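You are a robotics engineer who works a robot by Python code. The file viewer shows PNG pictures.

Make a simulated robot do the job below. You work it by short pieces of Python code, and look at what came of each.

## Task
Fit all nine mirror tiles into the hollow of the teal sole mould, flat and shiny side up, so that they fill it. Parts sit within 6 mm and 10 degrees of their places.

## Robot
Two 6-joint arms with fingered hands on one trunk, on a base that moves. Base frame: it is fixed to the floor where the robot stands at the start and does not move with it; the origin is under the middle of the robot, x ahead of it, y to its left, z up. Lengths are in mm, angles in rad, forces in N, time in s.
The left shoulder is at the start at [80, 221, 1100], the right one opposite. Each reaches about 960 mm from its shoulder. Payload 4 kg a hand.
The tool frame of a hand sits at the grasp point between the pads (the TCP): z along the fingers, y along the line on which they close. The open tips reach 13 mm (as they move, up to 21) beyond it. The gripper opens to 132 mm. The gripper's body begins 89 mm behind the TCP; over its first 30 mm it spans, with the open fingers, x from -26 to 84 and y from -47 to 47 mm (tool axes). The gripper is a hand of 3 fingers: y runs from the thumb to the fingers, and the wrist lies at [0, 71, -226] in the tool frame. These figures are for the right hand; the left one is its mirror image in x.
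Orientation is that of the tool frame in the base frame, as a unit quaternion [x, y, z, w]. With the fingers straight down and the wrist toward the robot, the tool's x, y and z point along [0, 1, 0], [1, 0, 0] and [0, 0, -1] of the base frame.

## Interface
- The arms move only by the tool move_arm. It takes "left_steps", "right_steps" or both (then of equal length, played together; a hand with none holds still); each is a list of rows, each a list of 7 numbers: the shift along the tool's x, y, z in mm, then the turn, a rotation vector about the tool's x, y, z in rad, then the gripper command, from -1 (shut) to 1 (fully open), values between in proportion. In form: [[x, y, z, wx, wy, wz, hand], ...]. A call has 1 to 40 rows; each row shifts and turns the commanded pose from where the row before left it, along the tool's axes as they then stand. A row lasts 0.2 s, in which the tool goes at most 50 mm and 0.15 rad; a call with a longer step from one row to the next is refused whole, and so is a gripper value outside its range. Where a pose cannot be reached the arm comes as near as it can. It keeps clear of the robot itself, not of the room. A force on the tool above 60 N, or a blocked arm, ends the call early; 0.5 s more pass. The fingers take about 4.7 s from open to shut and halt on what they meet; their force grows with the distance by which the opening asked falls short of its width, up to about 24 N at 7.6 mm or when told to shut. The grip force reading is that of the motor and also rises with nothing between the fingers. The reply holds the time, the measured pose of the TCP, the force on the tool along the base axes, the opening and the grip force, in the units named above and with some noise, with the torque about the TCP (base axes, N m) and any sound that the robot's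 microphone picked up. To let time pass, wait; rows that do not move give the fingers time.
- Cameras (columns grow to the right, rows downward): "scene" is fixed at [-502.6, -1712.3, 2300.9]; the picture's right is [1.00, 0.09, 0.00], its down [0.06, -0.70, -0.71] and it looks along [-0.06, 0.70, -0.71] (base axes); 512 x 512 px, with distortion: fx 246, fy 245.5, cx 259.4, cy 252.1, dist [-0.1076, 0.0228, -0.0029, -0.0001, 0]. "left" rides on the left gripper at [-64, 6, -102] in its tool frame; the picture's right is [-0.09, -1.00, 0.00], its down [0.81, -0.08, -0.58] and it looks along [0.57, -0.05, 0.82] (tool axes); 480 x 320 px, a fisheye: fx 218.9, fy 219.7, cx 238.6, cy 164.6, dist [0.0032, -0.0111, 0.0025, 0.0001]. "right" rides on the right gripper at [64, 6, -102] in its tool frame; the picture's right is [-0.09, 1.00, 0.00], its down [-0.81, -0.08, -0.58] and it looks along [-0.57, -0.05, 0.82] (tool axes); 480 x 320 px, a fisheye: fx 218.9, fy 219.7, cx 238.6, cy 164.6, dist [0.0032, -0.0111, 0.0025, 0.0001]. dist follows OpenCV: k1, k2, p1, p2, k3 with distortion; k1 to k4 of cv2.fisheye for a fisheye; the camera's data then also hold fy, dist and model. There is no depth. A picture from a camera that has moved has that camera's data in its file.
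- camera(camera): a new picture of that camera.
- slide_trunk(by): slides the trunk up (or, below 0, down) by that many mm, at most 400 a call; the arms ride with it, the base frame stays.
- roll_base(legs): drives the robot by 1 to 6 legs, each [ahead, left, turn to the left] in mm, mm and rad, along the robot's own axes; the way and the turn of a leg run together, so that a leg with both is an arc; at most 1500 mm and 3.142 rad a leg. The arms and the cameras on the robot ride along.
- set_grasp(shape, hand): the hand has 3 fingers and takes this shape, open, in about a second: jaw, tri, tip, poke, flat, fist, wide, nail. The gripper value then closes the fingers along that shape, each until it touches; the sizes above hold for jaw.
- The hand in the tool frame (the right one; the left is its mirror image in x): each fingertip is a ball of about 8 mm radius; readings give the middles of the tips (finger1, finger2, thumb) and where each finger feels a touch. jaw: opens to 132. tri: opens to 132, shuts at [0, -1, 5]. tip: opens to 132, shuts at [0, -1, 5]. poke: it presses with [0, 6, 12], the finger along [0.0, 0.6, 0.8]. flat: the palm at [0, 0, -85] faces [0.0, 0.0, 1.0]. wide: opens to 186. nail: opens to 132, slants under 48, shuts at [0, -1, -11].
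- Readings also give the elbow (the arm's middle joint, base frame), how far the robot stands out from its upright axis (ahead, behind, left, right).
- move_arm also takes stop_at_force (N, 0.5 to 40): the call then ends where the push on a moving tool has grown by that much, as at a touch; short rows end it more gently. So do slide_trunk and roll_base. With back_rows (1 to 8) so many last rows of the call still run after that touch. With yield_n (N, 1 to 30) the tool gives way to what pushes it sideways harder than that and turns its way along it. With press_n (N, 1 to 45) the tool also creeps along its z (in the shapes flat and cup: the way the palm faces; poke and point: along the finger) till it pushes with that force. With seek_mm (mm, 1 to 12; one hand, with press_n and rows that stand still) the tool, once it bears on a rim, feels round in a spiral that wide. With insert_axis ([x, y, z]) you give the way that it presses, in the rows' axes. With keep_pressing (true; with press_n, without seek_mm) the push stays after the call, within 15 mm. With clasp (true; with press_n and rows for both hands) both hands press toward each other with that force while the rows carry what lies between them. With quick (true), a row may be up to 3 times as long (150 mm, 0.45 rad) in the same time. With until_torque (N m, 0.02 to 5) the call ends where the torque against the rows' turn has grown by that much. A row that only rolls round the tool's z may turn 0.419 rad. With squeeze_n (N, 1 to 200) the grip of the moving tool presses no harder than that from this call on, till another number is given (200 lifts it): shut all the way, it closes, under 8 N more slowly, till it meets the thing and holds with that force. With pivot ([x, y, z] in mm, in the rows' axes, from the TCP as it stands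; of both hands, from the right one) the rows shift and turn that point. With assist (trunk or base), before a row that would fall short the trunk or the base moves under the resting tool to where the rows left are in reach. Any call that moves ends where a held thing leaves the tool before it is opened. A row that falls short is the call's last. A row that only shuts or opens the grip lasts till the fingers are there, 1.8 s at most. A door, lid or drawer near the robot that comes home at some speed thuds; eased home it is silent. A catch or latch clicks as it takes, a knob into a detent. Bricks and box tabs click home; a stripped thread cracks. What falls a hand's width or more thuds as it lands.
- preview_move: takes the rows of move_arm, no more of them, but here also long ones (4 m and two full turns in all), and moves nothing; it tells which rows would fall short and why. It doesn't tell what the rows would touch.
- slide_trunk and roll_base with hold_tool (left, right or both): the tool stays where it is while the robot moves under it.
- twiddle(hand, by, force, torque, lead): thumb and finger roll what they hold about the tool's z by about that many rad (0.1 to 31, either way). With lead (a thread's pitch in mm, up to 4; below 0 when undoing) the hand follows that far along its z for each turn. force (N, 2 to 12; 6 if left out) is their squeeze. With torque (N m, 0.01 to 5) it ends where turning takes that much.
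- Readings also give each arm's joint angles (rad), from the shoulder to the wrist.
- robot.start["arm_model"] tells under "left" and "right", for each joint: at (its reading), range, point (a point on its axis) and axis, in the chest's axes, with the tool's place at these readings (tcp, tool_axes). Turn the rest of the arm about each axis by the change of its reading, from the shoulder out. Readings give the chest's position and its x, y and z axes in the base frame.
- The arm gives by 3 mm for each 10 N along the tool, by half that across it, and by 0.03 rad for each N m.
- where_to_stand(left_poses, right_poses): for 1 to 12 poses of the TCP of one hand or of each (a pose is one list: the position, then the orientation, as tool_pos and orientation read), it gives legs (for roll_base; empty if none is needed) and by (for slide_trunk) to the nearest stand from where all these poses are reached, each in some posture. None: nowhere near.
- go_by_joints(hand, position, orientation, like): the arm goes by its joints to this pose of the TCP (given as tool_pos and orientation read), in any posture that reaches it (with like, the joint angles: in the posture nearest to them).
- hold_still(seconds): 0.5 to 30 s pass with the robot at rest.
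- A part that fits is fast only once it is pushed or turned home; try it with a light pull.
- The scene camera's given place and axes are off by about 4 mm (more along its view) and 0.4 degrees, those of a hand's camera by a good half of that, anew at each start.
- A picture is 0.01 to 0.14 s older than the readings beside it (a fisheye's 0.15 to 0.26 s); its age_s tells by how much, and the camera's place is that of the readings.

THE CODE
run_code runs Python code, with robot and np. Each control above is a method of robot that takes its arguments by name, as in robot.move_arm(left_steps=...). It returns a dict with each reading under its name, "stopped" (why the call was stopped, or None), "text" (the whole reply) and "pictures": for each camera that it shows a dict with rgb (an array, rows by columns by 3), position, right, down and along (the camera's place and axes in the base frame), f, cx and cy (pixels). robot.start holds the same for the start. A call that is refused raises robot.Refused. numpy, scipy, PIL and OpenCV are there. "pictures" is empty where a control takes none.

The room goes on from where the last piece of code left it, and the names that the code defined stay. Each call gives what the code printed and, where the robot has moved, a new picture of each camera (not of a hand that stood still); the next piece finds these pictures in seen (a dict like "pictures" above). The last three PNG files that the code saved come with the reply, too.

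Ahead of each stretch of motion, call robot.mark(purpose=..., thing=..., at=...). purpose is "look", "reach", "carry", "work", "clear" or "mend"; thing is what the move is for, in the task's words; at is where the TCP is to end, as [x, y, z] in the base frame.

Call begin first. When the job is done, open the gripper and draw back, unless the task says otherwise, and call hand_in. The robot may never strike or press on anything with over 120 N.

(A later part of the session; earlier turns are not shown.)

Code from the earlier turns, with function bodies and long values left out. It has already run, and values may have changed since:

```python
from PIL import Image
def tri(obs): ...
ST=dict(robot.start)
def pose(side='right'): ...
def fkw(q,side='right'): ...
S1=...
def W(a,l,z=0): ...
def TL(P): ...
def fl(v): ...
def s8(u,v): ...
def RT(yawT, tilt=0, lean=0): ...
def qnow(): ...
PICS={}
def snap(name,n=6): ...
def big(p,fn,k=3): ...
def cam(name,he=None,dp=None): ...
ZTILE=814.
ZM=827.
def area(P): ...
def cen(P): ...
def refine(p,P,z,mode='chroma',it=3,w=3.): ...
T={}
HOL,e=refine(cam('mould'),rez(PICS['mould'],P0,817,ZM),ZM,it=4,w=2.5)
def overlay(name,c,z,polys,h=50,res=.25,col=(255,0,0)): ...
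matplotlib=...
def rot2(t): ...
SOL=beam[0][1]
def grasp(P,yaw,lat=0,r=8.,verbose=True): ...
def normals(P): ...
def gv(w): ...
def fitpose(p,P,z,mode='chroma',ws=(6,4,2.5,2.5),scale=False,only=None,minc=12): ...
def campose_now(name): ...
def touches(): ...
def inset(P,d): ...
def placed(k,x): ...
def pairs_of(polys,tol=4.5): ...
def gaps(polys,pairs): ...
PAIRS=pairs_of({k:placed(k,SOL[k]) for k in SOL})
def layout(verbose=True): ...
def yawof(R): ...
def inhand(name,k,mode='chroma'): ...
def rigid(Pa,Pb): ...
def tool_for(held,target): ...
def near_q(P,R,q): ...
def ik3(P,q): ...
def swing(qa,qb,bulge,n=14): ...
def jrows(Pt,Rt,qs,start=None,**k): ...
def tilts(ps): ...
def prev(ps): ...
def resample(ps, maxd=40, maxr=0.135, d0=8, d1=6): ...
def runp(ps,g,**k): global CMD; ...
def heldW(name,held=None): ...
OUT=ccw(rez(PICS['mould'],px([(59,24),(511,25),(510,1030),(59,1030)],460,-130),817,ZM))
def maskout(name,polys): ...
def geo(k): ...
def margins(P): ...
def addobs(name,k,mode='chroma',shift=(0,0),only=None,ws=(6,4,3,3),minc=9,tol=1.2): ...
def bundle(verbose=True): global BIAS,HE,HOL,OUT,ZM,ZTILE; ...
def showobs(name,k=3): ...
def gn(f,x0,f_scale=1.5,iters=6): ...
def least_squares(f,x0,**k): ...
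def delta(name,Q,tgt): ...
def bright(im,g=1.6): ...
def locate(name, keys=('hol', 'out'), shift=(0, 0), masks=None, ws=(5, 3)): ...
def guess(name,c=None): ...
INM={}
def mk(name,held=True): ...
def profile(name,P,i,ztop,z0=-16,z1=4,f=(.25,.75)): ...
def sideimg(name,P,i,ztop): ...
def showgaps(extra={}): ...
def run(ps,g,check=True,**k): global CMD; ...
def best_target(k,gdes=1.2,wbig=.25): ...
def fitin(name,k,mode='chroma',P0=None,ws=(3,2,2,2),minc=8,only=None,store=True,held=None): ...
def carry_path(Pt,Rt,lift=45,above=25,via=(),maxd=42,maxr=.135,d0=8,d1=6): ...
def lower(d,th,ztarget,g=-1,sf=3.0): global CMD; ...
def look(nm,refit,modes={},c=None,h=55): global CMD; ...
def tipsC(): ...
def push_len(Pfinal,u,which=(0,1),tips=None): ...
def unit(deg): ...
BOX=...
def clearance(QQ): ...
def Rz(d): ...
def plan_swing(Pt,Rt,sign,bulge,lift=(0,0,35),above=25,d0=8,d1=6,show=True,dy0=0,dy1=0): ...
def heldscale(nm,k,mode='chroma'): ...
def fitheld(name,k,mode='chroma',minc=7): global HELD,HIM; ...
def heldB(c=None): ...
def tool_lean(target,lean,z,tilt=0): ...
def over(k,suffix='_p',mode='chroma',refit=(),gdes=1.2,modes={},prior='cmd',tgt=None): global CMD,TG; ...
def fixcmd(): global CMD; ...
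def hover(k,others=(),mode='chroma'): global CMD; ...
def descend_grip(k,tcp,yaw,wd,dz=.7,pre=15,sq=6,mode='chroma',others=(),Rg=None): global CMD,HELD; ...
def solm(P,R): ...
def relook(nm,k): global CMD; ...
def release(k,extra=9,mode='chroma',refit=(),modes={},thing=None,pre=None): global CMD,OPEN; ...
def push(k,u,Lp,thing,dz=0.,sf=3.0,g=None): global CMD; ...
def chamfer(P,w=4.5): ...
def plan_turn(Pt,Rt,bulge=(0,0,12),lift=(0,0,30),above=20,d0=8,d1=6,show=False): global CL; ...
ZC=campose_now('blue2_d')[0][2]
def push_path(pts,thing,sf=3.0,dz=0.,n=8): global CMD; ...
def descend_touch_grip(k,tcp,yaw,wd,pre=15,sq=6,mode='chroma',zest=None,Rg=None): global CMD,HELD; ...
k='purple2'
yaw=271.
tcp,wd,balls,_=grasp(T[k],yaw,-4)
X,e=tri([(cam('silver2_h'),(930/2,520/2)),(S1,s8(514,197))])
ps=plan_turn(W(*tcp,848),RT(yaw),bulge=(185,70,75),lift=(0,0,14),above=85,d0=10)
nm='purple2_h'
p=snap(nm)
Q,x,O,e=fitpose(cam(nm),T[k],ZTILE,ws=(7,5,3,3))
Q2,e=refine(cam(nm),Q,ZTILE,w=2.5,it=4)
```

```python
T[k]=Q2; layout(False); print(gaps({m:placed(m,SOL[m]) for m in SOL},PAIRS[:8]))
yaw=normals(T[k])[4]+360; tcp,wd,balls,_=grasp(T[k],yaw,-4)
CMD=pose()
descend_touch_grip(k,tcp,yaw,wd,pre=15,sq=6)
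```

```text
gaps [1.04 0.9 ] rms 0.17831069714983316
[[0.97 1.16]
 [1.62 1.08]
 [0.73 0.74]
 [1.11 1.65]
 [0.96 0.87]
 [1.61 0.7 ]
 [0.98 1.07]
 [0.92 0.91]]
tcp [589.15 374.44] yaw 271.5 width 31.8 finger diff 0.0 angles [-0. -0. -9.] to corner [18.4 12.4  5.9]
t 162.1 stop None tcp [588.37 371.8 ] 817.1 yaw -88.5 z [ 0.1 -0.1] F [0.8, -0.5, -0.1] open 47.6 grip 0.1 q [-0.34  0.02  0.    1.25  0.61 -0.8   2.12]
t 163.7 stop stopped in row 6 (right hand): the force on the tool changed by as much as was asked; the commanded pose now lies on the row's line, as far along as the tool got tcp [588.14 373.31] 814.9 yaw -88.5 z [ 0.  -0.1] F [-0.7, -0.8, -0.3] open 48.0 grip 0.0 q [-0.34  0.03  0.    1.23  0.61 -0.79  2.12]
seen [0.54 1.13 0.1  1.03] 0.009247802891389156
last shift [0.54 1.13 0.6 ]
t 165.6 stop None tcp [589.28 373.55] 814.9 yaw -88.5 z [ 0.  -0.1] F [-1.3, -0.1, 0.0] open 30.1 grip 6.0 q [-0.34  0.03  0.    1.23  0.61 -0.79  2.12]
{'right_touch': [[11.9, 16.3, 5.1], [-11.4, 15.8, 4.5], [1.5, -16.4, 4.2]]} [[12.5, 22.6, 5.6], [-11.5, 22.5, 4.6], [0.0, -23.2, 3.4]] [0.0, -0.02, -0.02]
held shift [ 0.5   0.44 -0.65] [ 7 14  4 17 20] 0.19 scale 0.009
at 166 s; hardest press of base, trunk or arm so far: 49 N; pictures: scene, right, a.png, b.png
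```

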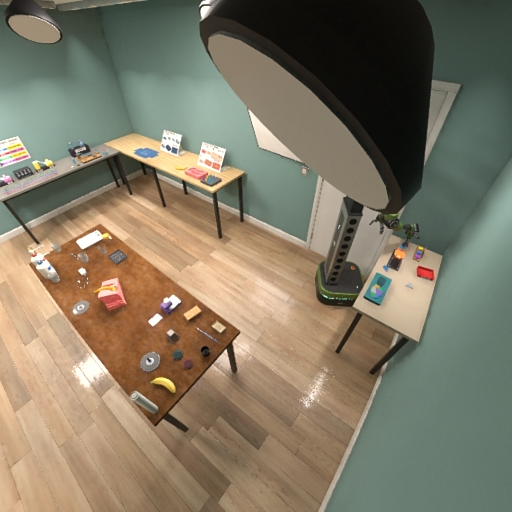

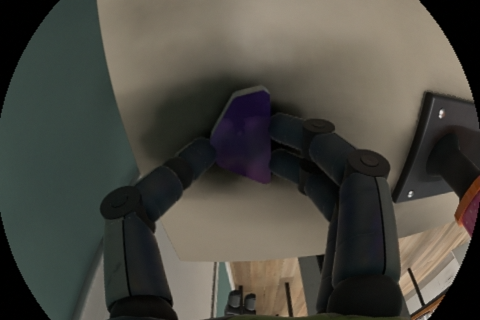

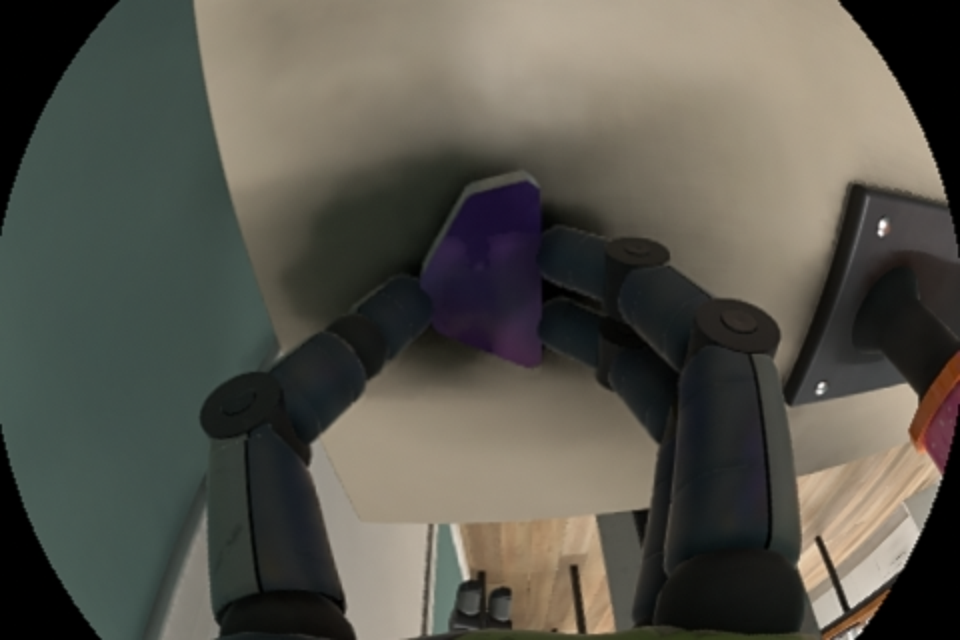

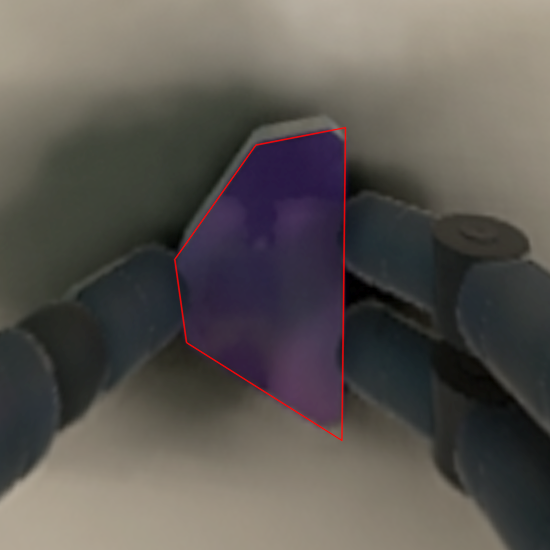

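```python
import inspect
print(k, TL(CMD[0]), CMD[0][2])
TG=best_target(k,2.0)
for ln in (-5,-7):
    Pt,Rt=tool_lean(TG,ln,850); print(ln,TL(Pt),Pt[2]); print(solm(Pt,Rt))
layout(False)
```

```text
purple2 [589.15 374.44] 815.3362036592575
target offset [ 0.53 -1.7  -0.81] gaps [('hol', array([1.9, 1.9])), ('hol', array([3.5, 2.6])), ('hol', array([2.5, 2.3])), ('hol', array([1.8, 1.9]))]
-5 [ 535.58 -191.94] 850.0
[ 1.48 -0.13  0.    1.52  0.1  -1.99  0.18]
-7 [ 535.36 -191.53] 850.0
[ 1.48 -0.15  0.    1.55  0.1  -1.96  0.18]
gaps [1.04 0.9 ] rms 0.17831069685456108
at 166 s; hardest press of base, trunk or arm so far: 49 N; pictures: none, as the robot has not moved
```

```python
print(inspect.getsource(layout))
import matplotlib
matplotlib.use('Agg')
```

```text
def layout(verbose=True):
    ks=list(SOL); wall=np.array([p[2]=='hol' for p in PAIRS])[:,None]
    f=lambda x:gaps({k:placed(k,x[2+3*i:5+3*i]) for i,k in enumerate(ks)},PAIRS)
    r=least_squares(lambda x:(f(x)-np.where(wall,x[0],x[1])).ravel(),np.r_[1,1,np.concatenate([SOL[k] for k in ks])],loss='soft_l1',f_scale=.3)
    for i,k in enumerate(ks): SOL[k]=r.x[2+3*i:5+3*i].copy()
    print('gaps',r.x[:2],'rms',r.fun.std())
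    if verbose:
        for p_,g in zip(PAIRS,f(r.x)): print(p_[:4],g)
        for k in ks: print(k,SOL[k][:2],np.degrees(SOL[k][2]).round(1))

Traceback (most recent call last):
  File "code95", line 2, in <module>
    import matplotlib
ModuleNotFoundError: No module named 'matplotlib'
at 166 s; hardest press of base, trunk or arm so far: 49 N; pictures: none, as the robot has not moved
```

```python
from PIL import ImageDraw
def diagram(polys={},balls=[],c=(545,-260),h=130,fn='d.png',S=4):
    im=Image.new('RGB',(2*h*S,2*h*S),'white'); dr=ImageDraw.Draw(im)
    f=lambda P:[((p[0]-c[0]+h)*S,(h-(p[1]-c[1]))*S) for p in np.atleast_2d(P)]
    for g in range(-600,1000,20):
        dr.line(f([(g,-700),(g,700)]),fill=(235,235,235)); dr.line(f([(0,g),(1200,g)]),fill=(235,235,235))
        dr.text(f([(g,c[1]-h+5)])[0],str(g),fill='gray'); dr.text(f([(c[0]-h,g)])[0],str(g),fill='gray')
    dr.polygon(f(OUT),outline='teal'); dr.polygon(f(HOL),outline='teal')
    for m in SOL:
        N_=placed(m,SOL[m]); dr.polygon(f(N_),outline=(190,190,190)); dr.text(f(cen(N_))[0],m,fill='black')
    for m in INM: dr.polygon(f(chamfer(INM[m])),outline='blue')
    for m,P in polys.items(): dr.polygon(f(chamfer(P)),outline='red')
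    for b in balls:
        x,y=f(np.array(b[:2]))[0]; dr.ellipse([x-8*S,y-8*S,x+8*S,y+8*S],outline='green')
    im.save(fn)
Pt,Rt=tool_lean(TG,-6,850)
X=Pt+np.array(ST['right_fingertips'])@Rt.T; print(np.c_[TL(X),X[:,2]])
diagram({k:TG},TL(X))
print(heldB((Pt,Rt))[1], heldB((Pt-[0,0,9],Rt))[1])
fixcmd()
ps=plan_turn(Pt,Rt,bulge=(185,70,75),lift=(0,0,115),show=True)
```

```text
[[ 557.31 -206.25  846.79]
 [ 536.01 -217.32  847.78]
 [ 524.82 -171.67  844.19]]
[14.44 12.57 10.88 11.12 14.37] [5.44 3.57 1.88 2.12 5.37]
tcp [589. 373.] 816 elb [396.  55.] 1183 wr [590. 302.] 1042 [-0.34  0.03  0.    1.23  0.61 -0.79  2.12]
tcp [590. 376.] 891 elb [383.  39.] 1181 wr [592. 305.] 1116 [-0.34 -0.03  0.    1.52  0.52 -0.99  2.27]
tcp [621. 353.] 941 elb [386.  37.] 1181 wr [625. 284.] 1167 [-0.24 -0.02  0.    1.67  0.53 -1.18  2.23]
tcp [683. 306.] 961 elb [407.  45.] 1183 wr [690. 241.] 1188 [-0.04  0.03  0.    1.66  0.6  -1.37  2.04]
tcp [732. 246.] 975 elb [429.  44.] 1186 wr [743. 184.] 1203 [ 0.15  0.08  0.    1.65  0.64 -1.55  1.86]
tcp [748. 169.] 976 elb [428.  32.] 1185 wr [762. 112.] 1205 [ 0.33  0.07  0.    1.67  0.65 -1.71  1.66]
tcp [730.  93.] 963 elb [403.  19.] 1181 wr [747.  39.] 1193 [ 0.5  -0.    0.    1.72  0.64 -1.83  1.45]
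tcp [695.  23.] 945 elb [372.  16.] 1180 wr [714. -27.] 1176 [ 0.69 -0.08  0.    1.75  0.58 -1.93  1.23]
tcp [653. -41.] 925 elb [341.  25.] 1180 wr [666. -87.] 1157 [ 0.9  -0.17  0.    1.78  0.49 -1.97  0.94]
tcp [ 608. -103.] 903 elb [323.  44.] 1183 wr [ 611. -139.] 1137 [ 1.13 -0.24  0.    1.78  0.35 -1.97  0.62]
tcp [ 560. -163.] 881 elb [333.  51.] 1183 wr [ 567. -192.] 1116 [ 1.37 -0.23  0.    1.71  0.18 -1.97  0.32]
tcp [ 535. -192.] 850 elb [355.  30.] 1180 wr [ 556. -232.] 1082 [ 1.48 -0.15  0.    1.54  0.1  -1.97  0.18]
turn 26 tilt 10 25 every row is in reach {'shoe': -1, 'sign': 90, 'rack': 67, 'tray': 117, 'mould': 4, 'wallA': 104, 'wallL': 130, 'table': 1, 'leftarm': 76} [-0.34 -0.24  0.    1.23  0.1  -1.97  0.18] [ 1.48  0.09  0.    1.79  0.65 -0.79  2.34]
at 166 s; hardest press of base, trunk or arm so far: 49 N; pictures: scene, d.png
```

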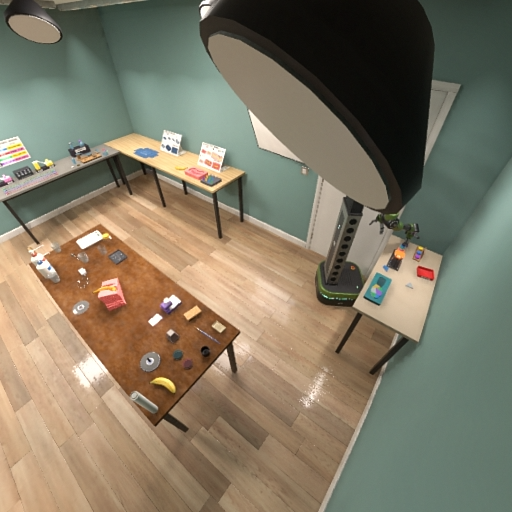

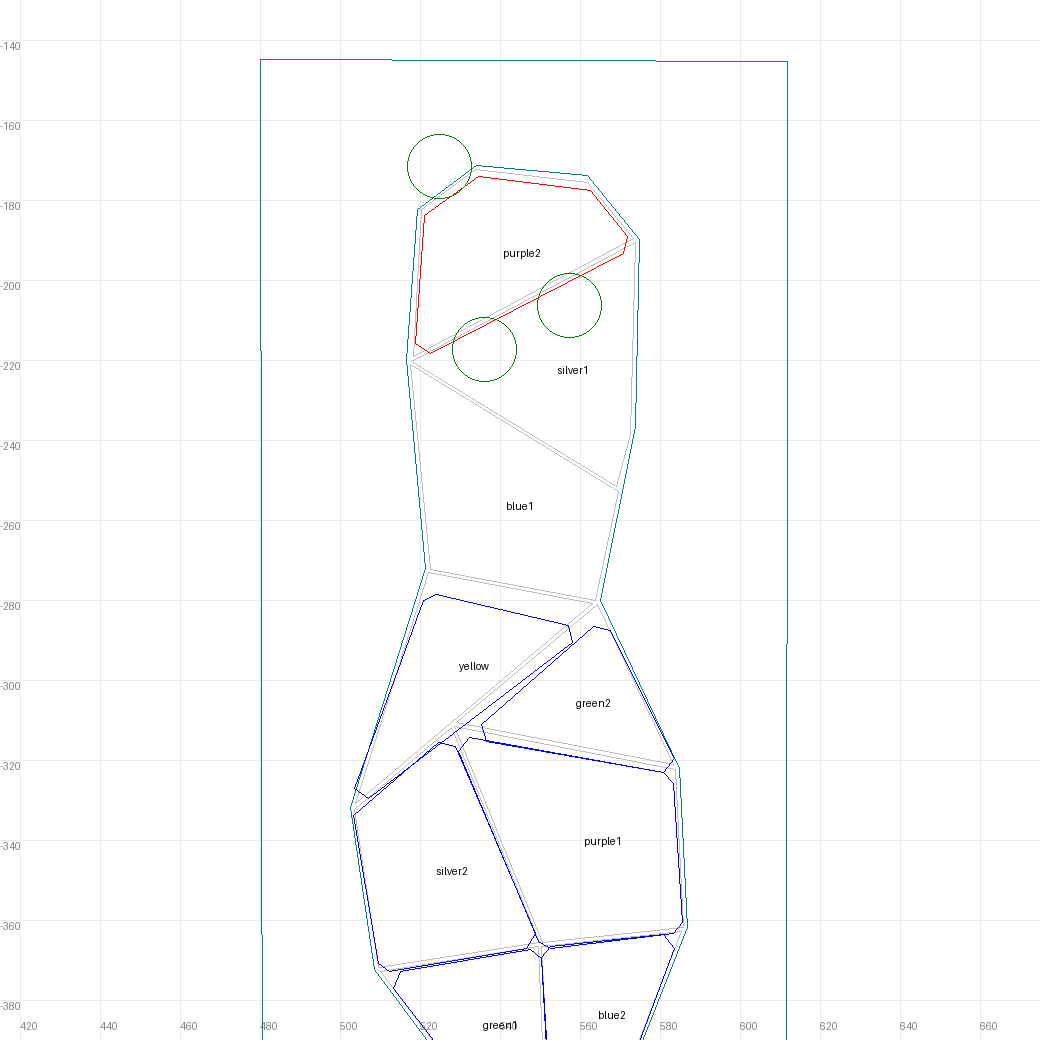

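```python
for b,l,ab in [((185,70,95),(0,0,115),20),((185,30,90),(0,0,115),40),((170,0,85),(0,0,120),40),((200,0,70),(0,0,110),40),((120,0,95),(0,0,130),50),((215,-20,60),(10,0,90),40)]:
    print(b,l,ab); ps=plan_turn(Pt,Rt,bulge=b,lift=l,above=ab)
print(BOX)
```

```text
(185, 70, 95) (0, 0, 115) 20
turn 26 tilt 10 26 every row is in reach {'shoe': 6, 'sign': 90, 'rack': 67, 'tray': 132, 'mould': 1, 'wallA': 104, 'wallL': 130, 'table': 1, 'leftarm': 76} [-0.34 -0.26  0.    1.23  0.1  -1.97  0.18] [ 1.48  0.09  0.    1.84  0.66 -0.79  2.34]
(185, 30, 90) (0, 0, 115) 40
turn 26 tilt 13 26 every row is in reach {'shoe': 27, 'sign': 90, 'rack': 67, 'tray': 144, 'mould': 1, 'wallA': 104, 'wallL': 130, 'table': 1, 'leftarm': 76} [-0.34 -0.28  0.    1.23  0.1  -1.97  0.17] [ 1.48  0.06  0.    1.9   0.67 -0.79  2.34]
(170, 0, 85) (0, 0, 120) 40
turn 26 tilt 14 26 every row is in reach {'shoe': 32, 'sign': 90, 'rack': 67, 'tray': 147, 'mould': 1, 'wallA': 119, 'wallL': 130, 'table': 1, 'leftarm': 75} [-0.34 -0.27  0.    1.23  0.1  -1.97  0.17] [ 1.48  0.03  0.    1.91  0.67 -0.79  2.35]
(200, 0, 70) (0, 0, 110) 40
turn 26 tilt 13 26 every row is in reach {'shoe': 32, 'sign': 90, 'rack': 67, 'tray': 124, 'mould': 1, 'wallA': 89, 'wallL': 130, 'table': 1, 'leftarm': 76} [-0.34 -0.26  0.    1.23  0.1  -1.97  0.17] [ 1.48  0.08  0.    1.83  0.67 -0.79  2.33]
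(120, 0, 95) (0, 0, 130) 50
turn 26 tilt 15 25 every row is in reach {'shoe': 34, 'sign': 90, 'rack': 67, 'tray': 180, 'mould': 0, 'wallA': 168, 'wallL': 130, 'table': 1, 'leftarm': 75} [-0.34 -0.34  0.    1.23  0.1  -1.97  0.17] [ 1.48  0.03  0.    2.07  0.68 -0.79  2.36]
(215, -20, 60) (10, 0, 90) 40
turn 26 tilt 13 26 every row is in reach {'shoe': 26, 'sign': 71, 'rack': 67, 'tray': 107, 'mould': 1, 'wallA': 69, 'wallL': 131, 'table': 1, 'leftarm': 76} [-0.34 -0.25  0.    1.23  0.1  -1.97  0.17] [ 1.48  0.13  0.    1.79  0.66 -0.79  2.28]
{'shoe': ((520, 5, 800), (625, 240, 932)), 'sign': ((753, 260, 800), (763, 385, 862)), 'rack': ((693, 220, 800), (757, 420, 838)), 'tray': ((750, 25, 800), (900, 170, 826)), 'mould': ((480, -438, 800), (614, -142, 833)), 'wallA': ((942, -2000, 0), (1100, 900, 2500)), 'wallL': ((-500, 570, 0), (1100, 900, 2500)), 'table': ((440, -560, 760), (920, 450, 802)), 'leftarm': ((0, 320, 780), (435, 480, 1250))}
at 166 s; hardest press of base, trunk or arm so far: 49 N; pictures: scene
```

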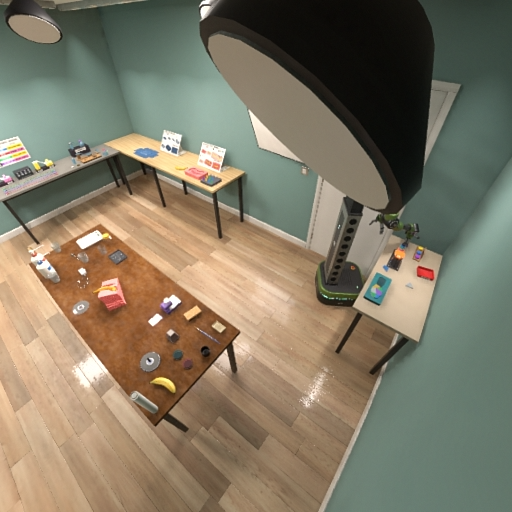

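```python
ps=plan_turn(Pt,Rt,bulge=(172,-5,88),lift=(0,0,120),above=40)
assert CL['shoe']>30
robot.mark(purpose='carry',thing='purple mirror tile',at=fl(Pt-[0,0,9]))
r=runp(ps,-1); touches()
d,th=over(k,prior='read',tgt=TG,refit=[])
```

```text
turn 26 tilt 14 26 every row is in reach {'shoe': 32, 'sign': 90, 'rack': 67, 'tray': 149, 'mould': 5, 'wallA': 117, 'wallL': 130, 'table': 1, 'leftarm': 75} [-0.34 -0.28  0.    1.23  0.1  -1.97  0.17] [ 1.48  0.03  0.    1.92  0.67 -0.79  2.35]
t 171.0 stop None tcp [ 533.89 -192.64] 847.2 yaw -61.9 z [ 2.7 -5.3] F [0.4, 0.0, -0.7] open 30.6 grip 6.2 q [ 1.48 -0.14  0.    1.53  0.1  -1.98  0.17]
  dev (array([-1.58, -0.91, -2.8 ]), array([-0.64,  2.32,  2.47]))
{'right_touch': [[11.8, 16.3, 4.6], [-11.5, 16.2, 4.7], [0.7, -17.4, 4.5]]} [[12.7, 21.8, 5.0], [-12.4, 21.1, 5.2], [-0.5, -22.3, 4.8]] [0.02, -0.01, 0.01]
located [ 535.15 -194.63] 852.56 -62.01 dp [  0.01  -2.36   5.36 -13.02  -9.95  -0.55] med 0.17 {'hol': 68, 'out': 124}
held shift [-0.68 -0.02 -0.44] [ 7 14  3 17 16] 0.29 scale 0.016
shift [0.46 2.37] turn 0.33
bottom over rim [17.5 15.3 13.2 13.4 16.8]
purple2/hol12 [3.9 3.7]; purple2/hol13 [6.1 5.1]; purple2/hol14 [4.3 4. ]; purple2/hol0 [1.6 1.5]; yellow/hol2 [ 1.9 -0.6]; yellow/green2 [2.7 0.5]; yellow/silver2 [ 0.7 -0.7]; green2/hol9 [0.1 0.8]; green2/purple1 [-0.2 -0. ]; silver2/hol3 [0.7 1.1]; silver2/purple1 [-0.1  0. ]; silver2/green1 [0.5 0.4]; purple1/hol8 [1.3 1.7]; purple1/blue2 [-0.5 -0.1]; blue2/hol7 [0.7 1.1]; blue2/hol6 [0.6 0.8]; blue2/green1 [0.  0.1]; green1/hol5 [1.  1.1]; green1/hol4 [1.  1.5]
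at 171 s; hardest press of base, trunk or arm so far: 49 N; pictures: scene, right, a.png, b.png
```

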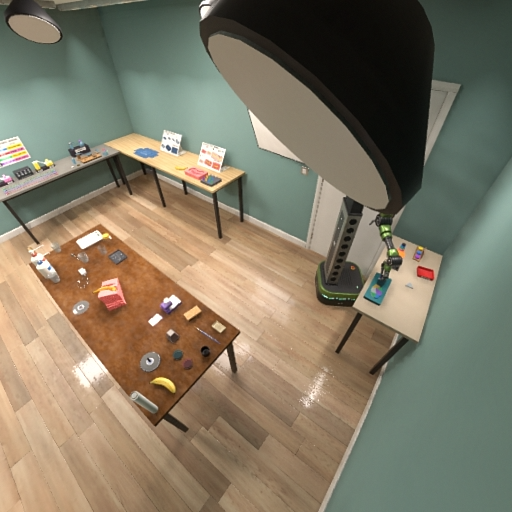

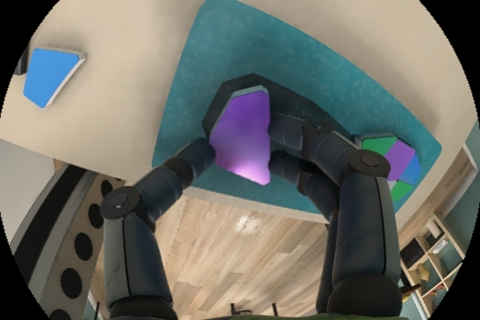

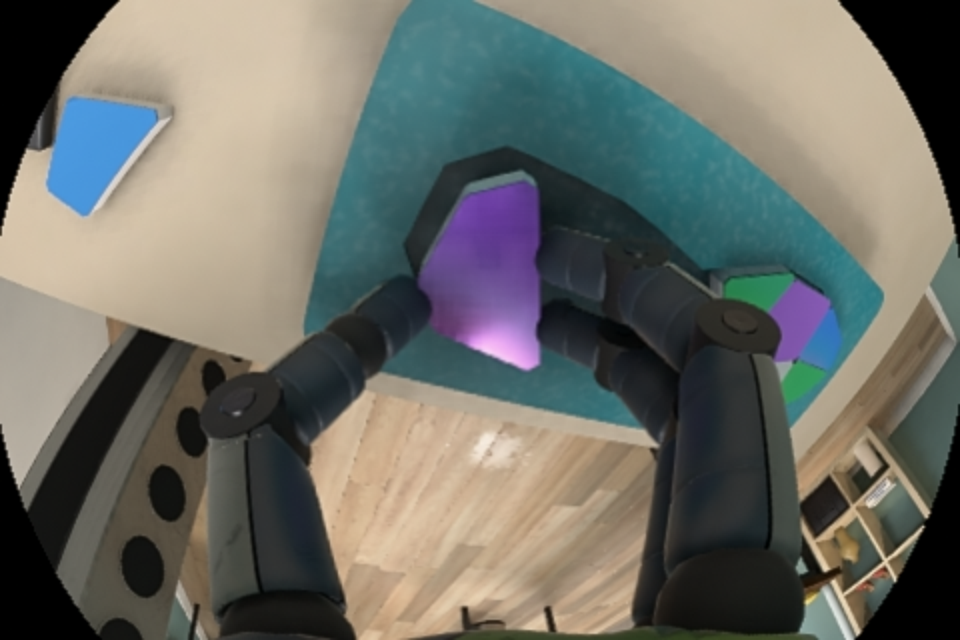

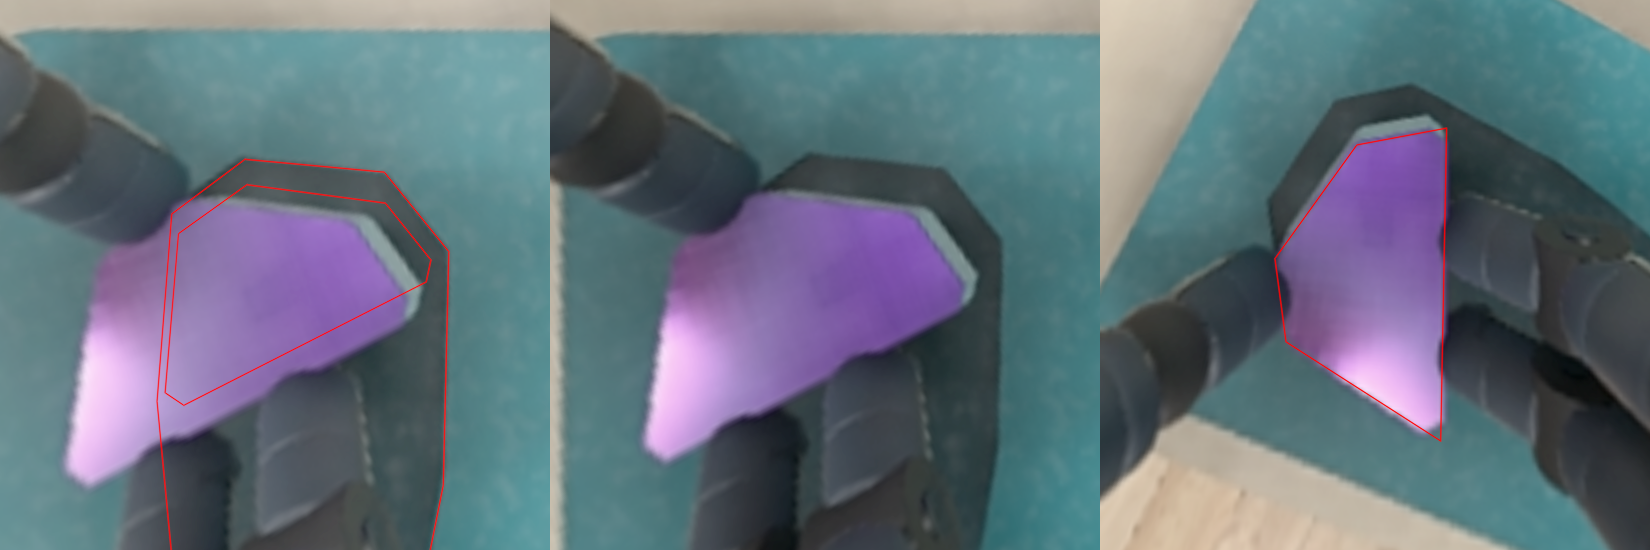

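```python
p,R,pts=fkw(qnow()); print(TL(p),p[2]); print(TL(pose()[0]),pose()[0][2]); print(PICS['purple2_p']['tool'][0][2])
nm='purple2_p'
Image.fromarray(bright(overlay(nm,(545,-270),ZM,[HOL,OUT],h=170,res=.35))).save('b.png')
```

```text
[ 533.2  -191.76] 848.6150552151528
[ 533.89 -192.64] 847.2
847.2
at 171 s; hardest press of base, trunk or arm so far: 49 N; pictures: b.png
```

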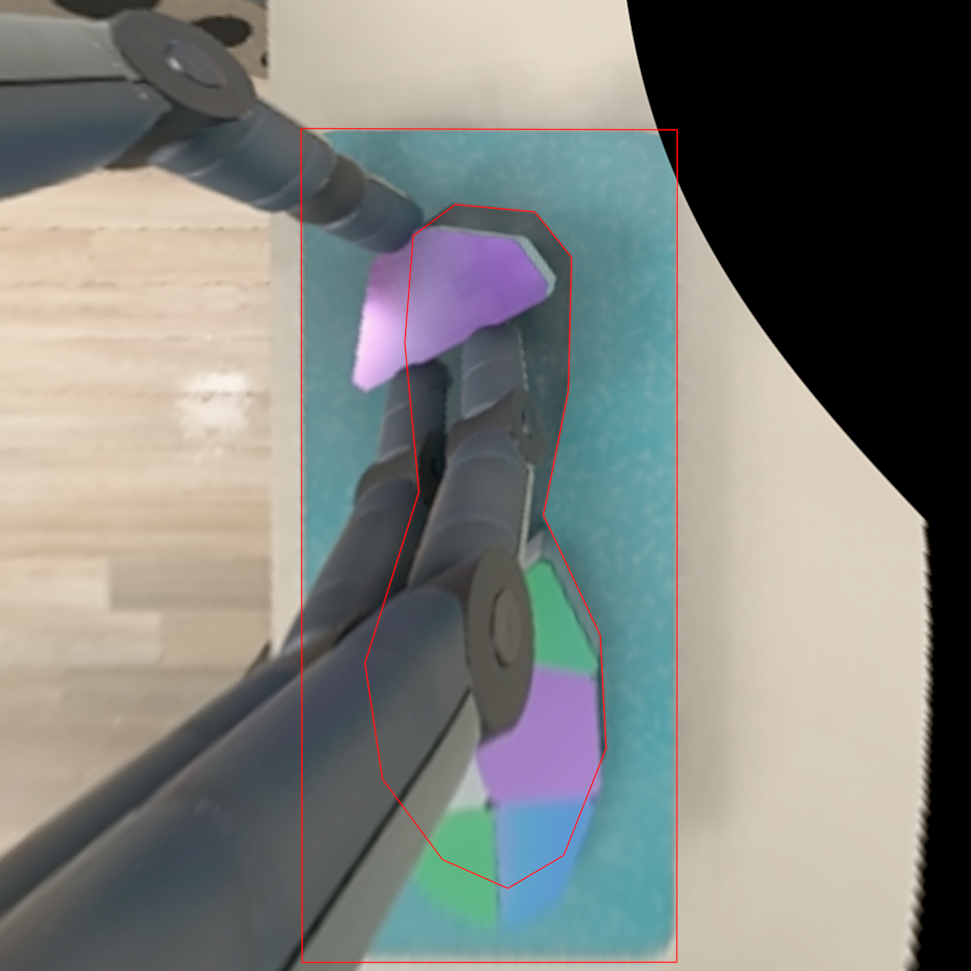

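```python
r=lower(d,th,842.0)
d,th=relook('purple2_q',k)
```

```text
t 172.9 stop stopped in row 7 (right hand): the force on the tool changed by as much as was asked; the commanded pose now lies on the row's line, as far along as the tool got tcp [ 533.95 -190.48] 841.3 yaw -62.0 z [ 2.5 -5.3] F [-0.3, 0.1, -0.2] open 30.7 grip 6.1 q [ 1.48 -0.14  0.    1.51  0.1  -1.95  0.17]
located [ 534.87 -192.07] 841.19 -61.84 dp [-0.06 -1.83 -0.11 -1.06 -7.39  3.88] med 0.15 {'hol': 56, 'out': 126}
shift [ 0.88 -0.33] turn 0.19
bottom over rim [5.7 3.8 2.1 2.2 5.3]
[('hol', array([2.4, 2.4])), ('hol', array([3.4, 2.5])), ('hol', array([1.8, 1.6])), ('hol', array([1. , 0.9]))]
at 173 s; hardest press of base, trunk or arm so far: 49 N; pictures: scene, right, a.png, b.png
```

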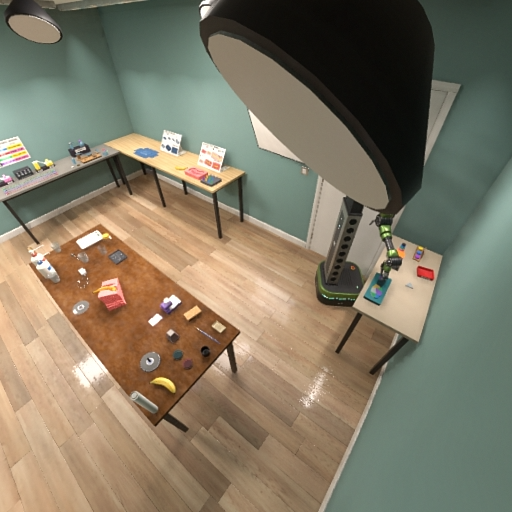

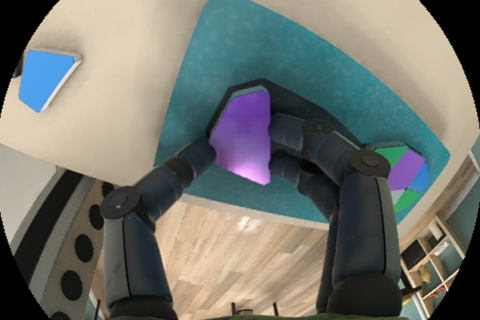

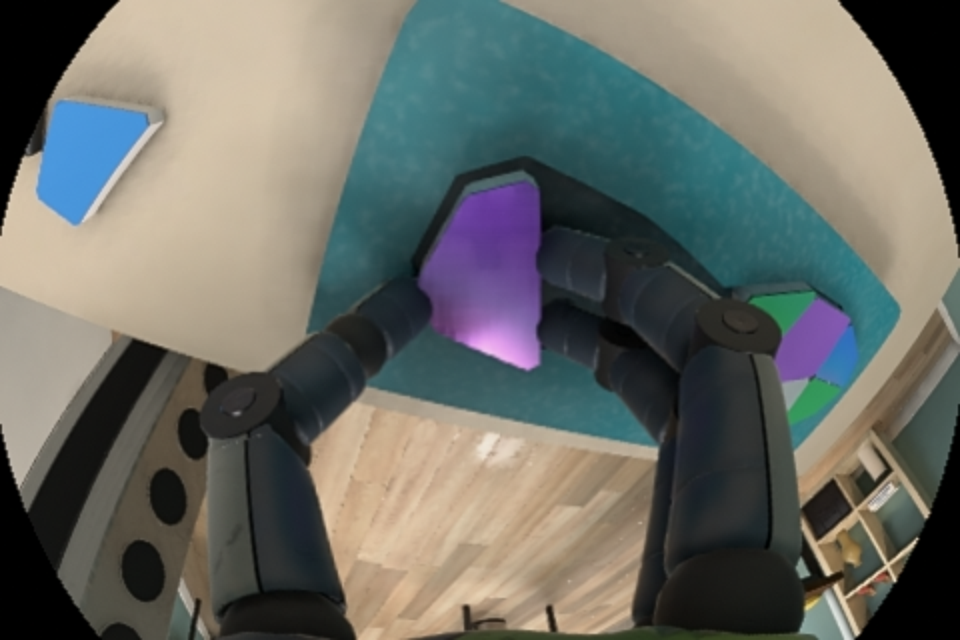

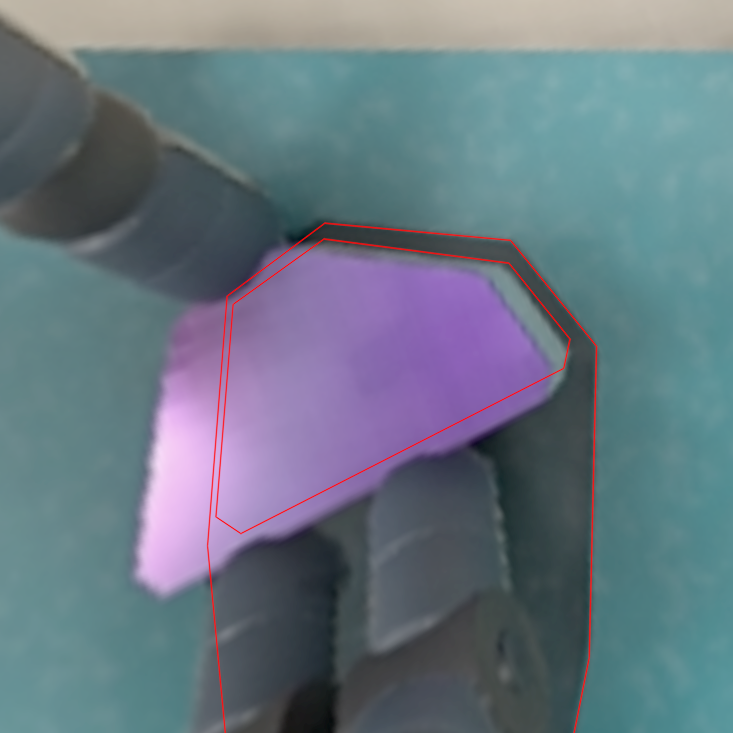

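```python
release(k,extra=10,refit=[],thing='purple mirror tile',pre=(0.9,-0.5,0))
print(tipsC())
```

```text
t 174.3 stop None tcp [ 536.29 -191.02] 841.3 yaw -61.9 z [ 2.6 -5.2] F [-0.3, -1.1, 3.2] open 38.2 grip 0.1 q [ 1.48 -0.14  0.    1.51  0.1  -1.95  0.18]
located [ 536.64 -192.8 ] 841.58 -61.76 dp [-0.65 -1.69  0.28 -1.05 -5.3   3.13] med 0.17 {'hol': 59, 'out': 127}
purple2 off its place [-0.09 -2.99] -1.52 deg; scale 0.012 [ 7 14  7 17 33] 0.2
purple2/hol12 [3.4 3.2]; purple2/hol13 [5.1 3.9]; purple2/hol14 [3.2 2.8]; purple2/hol0 [1.4 1.1]; yellow/hol2 [ 1.9 -0.6]; yellow/green2 [2.7 0.5]; yellow/silver2 [ 0.7 -0.7]; green2/hol9 [0.1 0.8]; green2/purple1 [-0.2 -0. ]; silver2/hol3 [0.7 1.1]; silver2/purple1 [-0.1  0. ]; silver2/green1 [0.5 0.4]; purple1/hol8 [1.3 1.7]; purple1/blue2 [-0.5 -0.1]; blue2/hol7 [0.7 1.1]; blue2/hol6 [0.6 0.8]; blue2/green1 [0.  0.1]; green1/hol5 [1.  1.1]; green1/hol4 [1.  1.5]
[[ 559.99 -211.3   839.61]
 [ 538.68 -222.55  839.32]
 [ 523.79 -169.68  834.83]]
at 175 s; hardest press of base, trunk or arm so far: 49 N; pictures: scene, right, a.png, b.png
```

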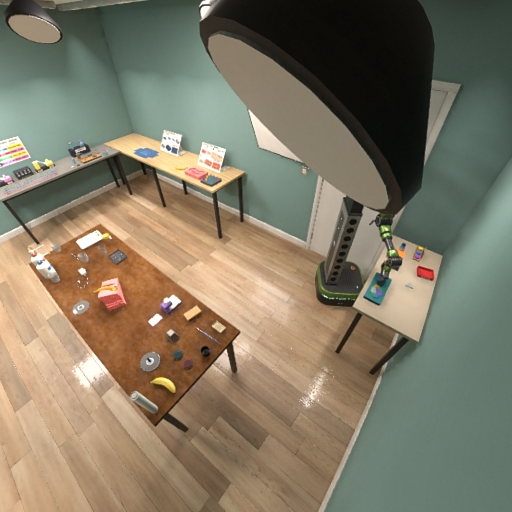

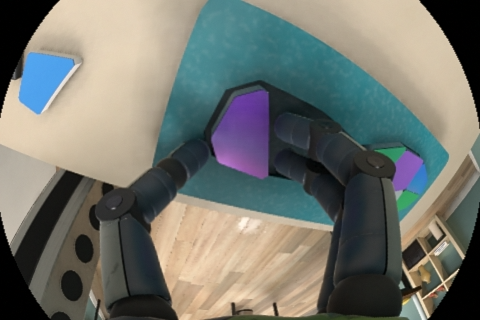

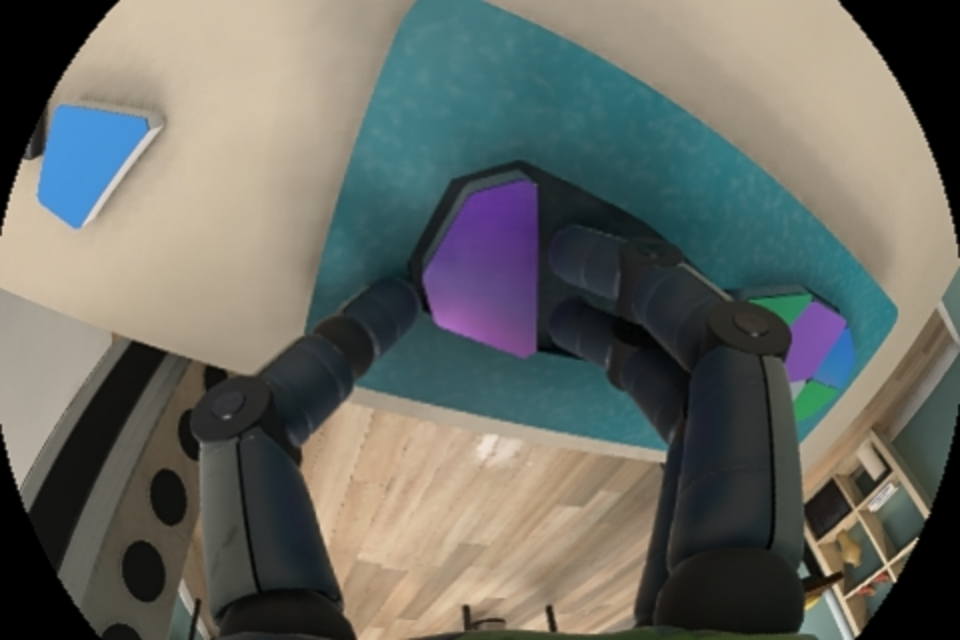

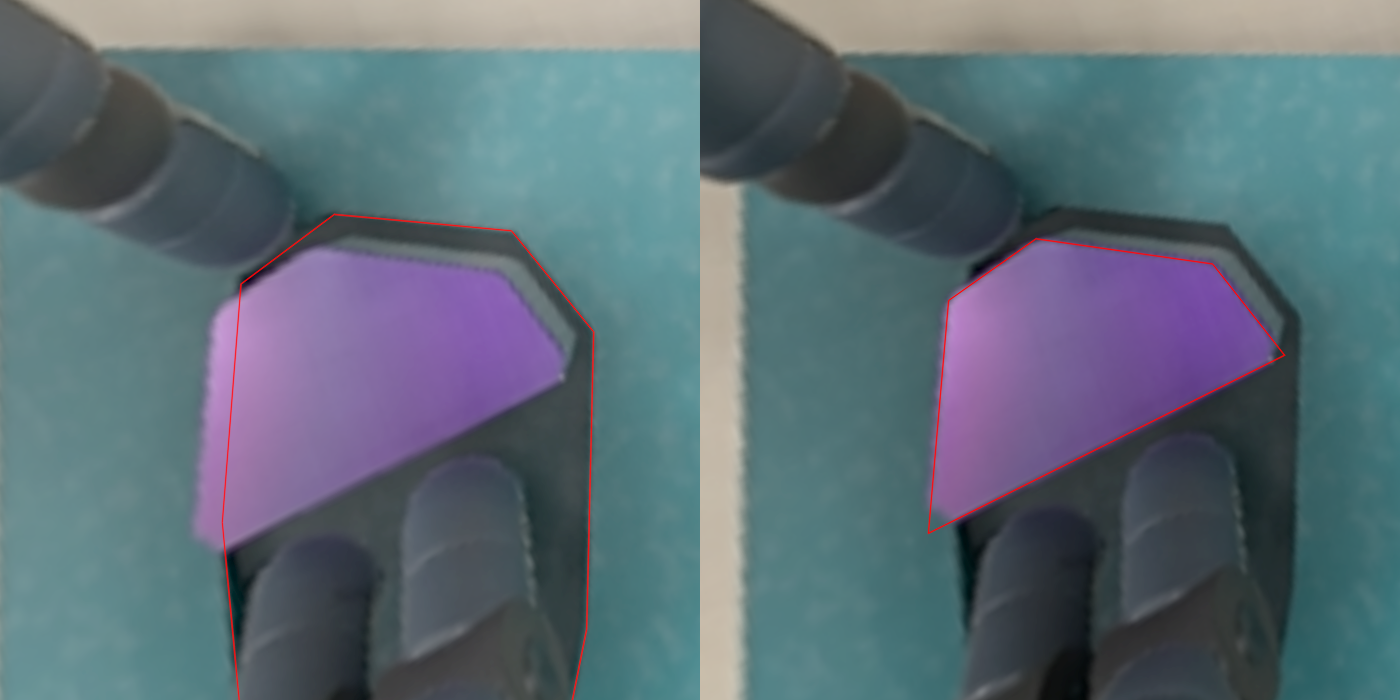

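```python
touches()
k='silver1'
print(T[k]); print(normals(T[k])); print(np.degrees(SOL[k][2]))
TGs=best_target(k,2.0)
for yaw in (36,):
    for lat in (-4,-2,0,2,4): grasp(T[k],yaw,lat)
tcp,wd,balls,_=grasp(T[k],36,0)
th_,t_=rigid(T[k],TGs); diagram({k:TGs},balls@rot2(th_).T+t_,c=(545,-230),h=90,S=5)
```

```text
{'right_touch': [None, None, [1.5, -29.2, 13.9]]} [[11.8, 27.0, 4.8], [-12.3, 26.8, 5.0], [-0.4, -27.0, 4.0]] [0.06, -0.02, 0.03]
[[ 745.95  -70.58]
 [ 737.5   -81.13]
 [ 717.99 -125.06]
 [ 780.98 -119.04]]
[141.29 156.06 -84.54  35.87]
-157.27238705611387
target offset [-1.73 -4.94 -1.58] gaps [('purple2', array([2., 2.])), ('hol', array([3.1, 1.8])), ('hol', array([3., 2.]))]
tcp [ 744.87 -111.22] yaw 36 width 49.3 finger diff 0.0 angles [ -0.  -0. -17.] to corner [16.7 11.2  0. ]
tcp [ 743.56 -109.7 ] yaw 36 width 49.7 finger diff 0.0 angles [-0. -0. -2.] to corner [14.7 13.2  0. ]
tcp [ 742.38 -108.08] yaw 36 width 49.7 finger diff 0.0 angles [-0. -0.  0.] to corner [12.7 15.2  1.6]
tcp [ 741.2  -106.47] yaw 36 width 49.7 finger diff 0.0 angles [-0. -0.  0.] to corner [10.7 17.2  0.9]
tcp [ 740.07 -104.82] yaw 36 width 49.6 finger diff 0.0 angles [-0. -0.  8.] to corner [ 8.7 19.2  0. ]
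tcp [ 742.38 -108.08] yaw 36 width 49.7 finger diff 0.0 angles [-0. -0.  0.] to corner [12.7 15.2  1.6]
at 175 s; hardest press of base, trunk or arm so far: 49 N; pictures: d.png
```

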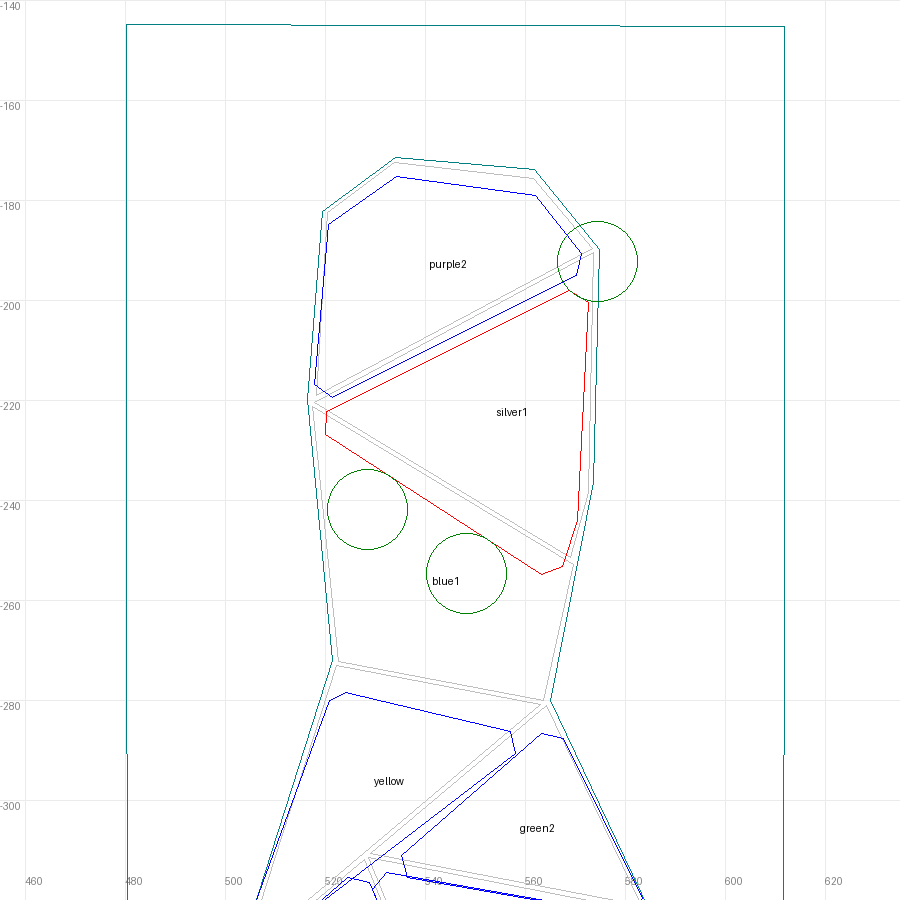

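```python
print([j['range'] for j in robot.start['arm_model']['right']['joints']] if 'joints' in robot.start['arm_model']['right'] else robot.start['arm_model']['right'].keys())
for ln in (0,5,8,10,12):
    for z in (840,853):
        print(ln,z,solm(W(556,-221,z),RT(237,0,ln)))
tcp,wd,balls,_=grasp(T[k],36,0.3)
for z in (815,845): print(solm(W(*tcp,z),RT(36)))
fixcmd()
Pt,Rt=W(*tcp,845),RT(36)
ps=plan_turn(Pt,Rt,bulge=(0,-10,12),lift=(0,0,22),above=8,show=True)
```

```text
dict_keys(['at', 'range', 'point', 'axis', 'slides', 'tcp', 'tool_axes'])
0 840 [ 1.66 -0.08  0.    1.42  0.6  -1.71  1.02]
0 853 [ 1.66 -0.09  0.    1.47  0.6  -1.75  1.05]
5 840 [ 1.71 -0.04  0.    1.37  0.65 -1.77  0.98]
5 853 [ 1.71 -0.06  0.    1.42  0.66 -1.8   1.01]
8 840 [ 1.74 -0.02  0.    1.33  0.68 -1.8   0.96]
8 853 [ 1.74 -0.03  0.    1.38  0.69 -1.83  0.99]
10 840 [ 1.75 -0.    0.    1.3   0.7  -1.82  0.95]
10 853 [ 1.75 -0.02  0.    1.35  0.71 -1.85  0.97]
12 840 [ 1.77  0.01  0.    1.27  0.72 -1.84  0.93]
12 853 [ 1.77 -0.    0.    1.32  0.73 -1.87  0.96]
tcp [ 742.2  -107.84] yaw 36 width 49.7 finger diff 0.0 angles [-0. -0.  0.] to corner [12.4 15.5  1.9]
[ 0.75  0.28  0.    0.9  -0.49 -1.69 -0.75]
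[ 0.75  0.23  0.    1.06 -0.5  -1.79 -0.8 ]
tcp [ 534. -190.] 841 elb [356.  28.] 1179 wr [ 557. -231.] 1073 [ 1.48 -0.14  0.    1.51  0.1  -1.95  0.18]
tcp [ 561. -186.] 867 elb [349.  34.] 1179 wr [ 579. -209.] 1101 [ 1.38 -0.16  0.    1.62  0.04 -1.97  0.06]
tcp [ 600. -175.] 870 elb [361.  20.] 1179 wr [ 626. -187.] 1105 [ 1.23 -0.11  0.    1.58 -0.07 -1.97 -0.12]
tcp [ 638. -161.] 870 elb [382.   7.] 1179 wr [ 674. -160.] 1104 [ 1.09 -0.05  0.    1.51 -0.19 -1.97 -0.3 ]
tcp [ 675. -144.] 867 elb [421.  -6.] 1184 wr [ 729. -134.] 1097 [ 0.96  0.06  0.    1.36 -0.31 -1.97 -0.5 ]
tcp [ 712. -125.] 860 elb [460. -10.] 1192 wr [775. -99.] 1086 [ 0.84  0.16  0.    1.21 -0.42 -1.91 -0.69]
tcp [ 742. -108.] 845 elb [486.  -6.] 1199 wr [799. -66.] 1071 [ 0.75  0.23  0.    1.06 -0.5  -1.79 -0.8 ]
turn 98 tilt 10 18 every row is in reach {'shoe': 74, 'sign': 302, 'rack': 270, 'tray': 93, 'mould': -8, 'wallA': 80, 'wallL': 459, 'table': 22, 'leftarm': 209} [ 0.75 -0.18  0.    1.06 -0.5  -1.97 -0.81] [ 1.48  0.23  0.    1.62  0.1  -1.79  0.18]
at 175 s; hardest press of base, trunk or arm so far: 49 N; pictures: scene
```

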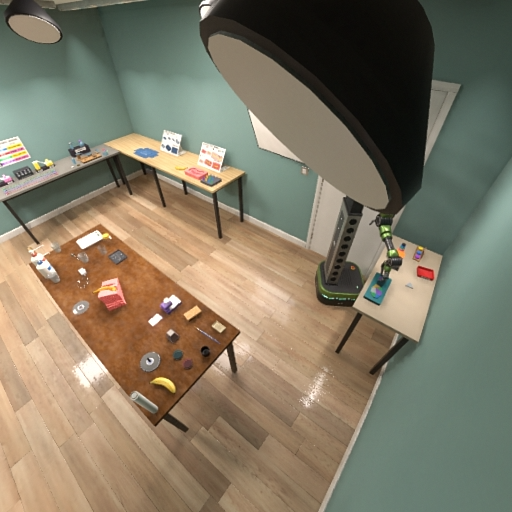

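```python
robot.mark(purpose='reach',thing='silver mirror tile',at=fl(W(*tcp,ZC+.7)))
n=len(ps)-1
gs=[gv(o) for o in np.interp(np.arange(n),[0,3,n-4,n],[OPEN,OPEN,wd+17,wd+17])]
r=runp(ps,gs)
nm=k+'_h'; p=snap(nm); guess(nm); big(p,'a.png',2)
Image.fromarray(bright(overlay(nm,cen(T[k]),ZTILE,[T[k]],h=50,res=.125),1.0)).save('b.png')
```

```text
t 178.6 stop None tcp [ 741.55 -105.35] 845.0 yaw 36.0 z [0.1 0.1] F [0.6, 0.1, 0.4] open 65.6 grip 0.0 q [ 0.75  0.22  0.    1.09 -0.5  -1.8  -0.8 ]
  dev (array([-0.66,  2.49,  0.  ]), array([ 1.58, -2.34, -0.2 ]))
at 179 s; hardest press of base, trunk or arm so far: 49 N; pictures: scene, right, a.png, b.png
```

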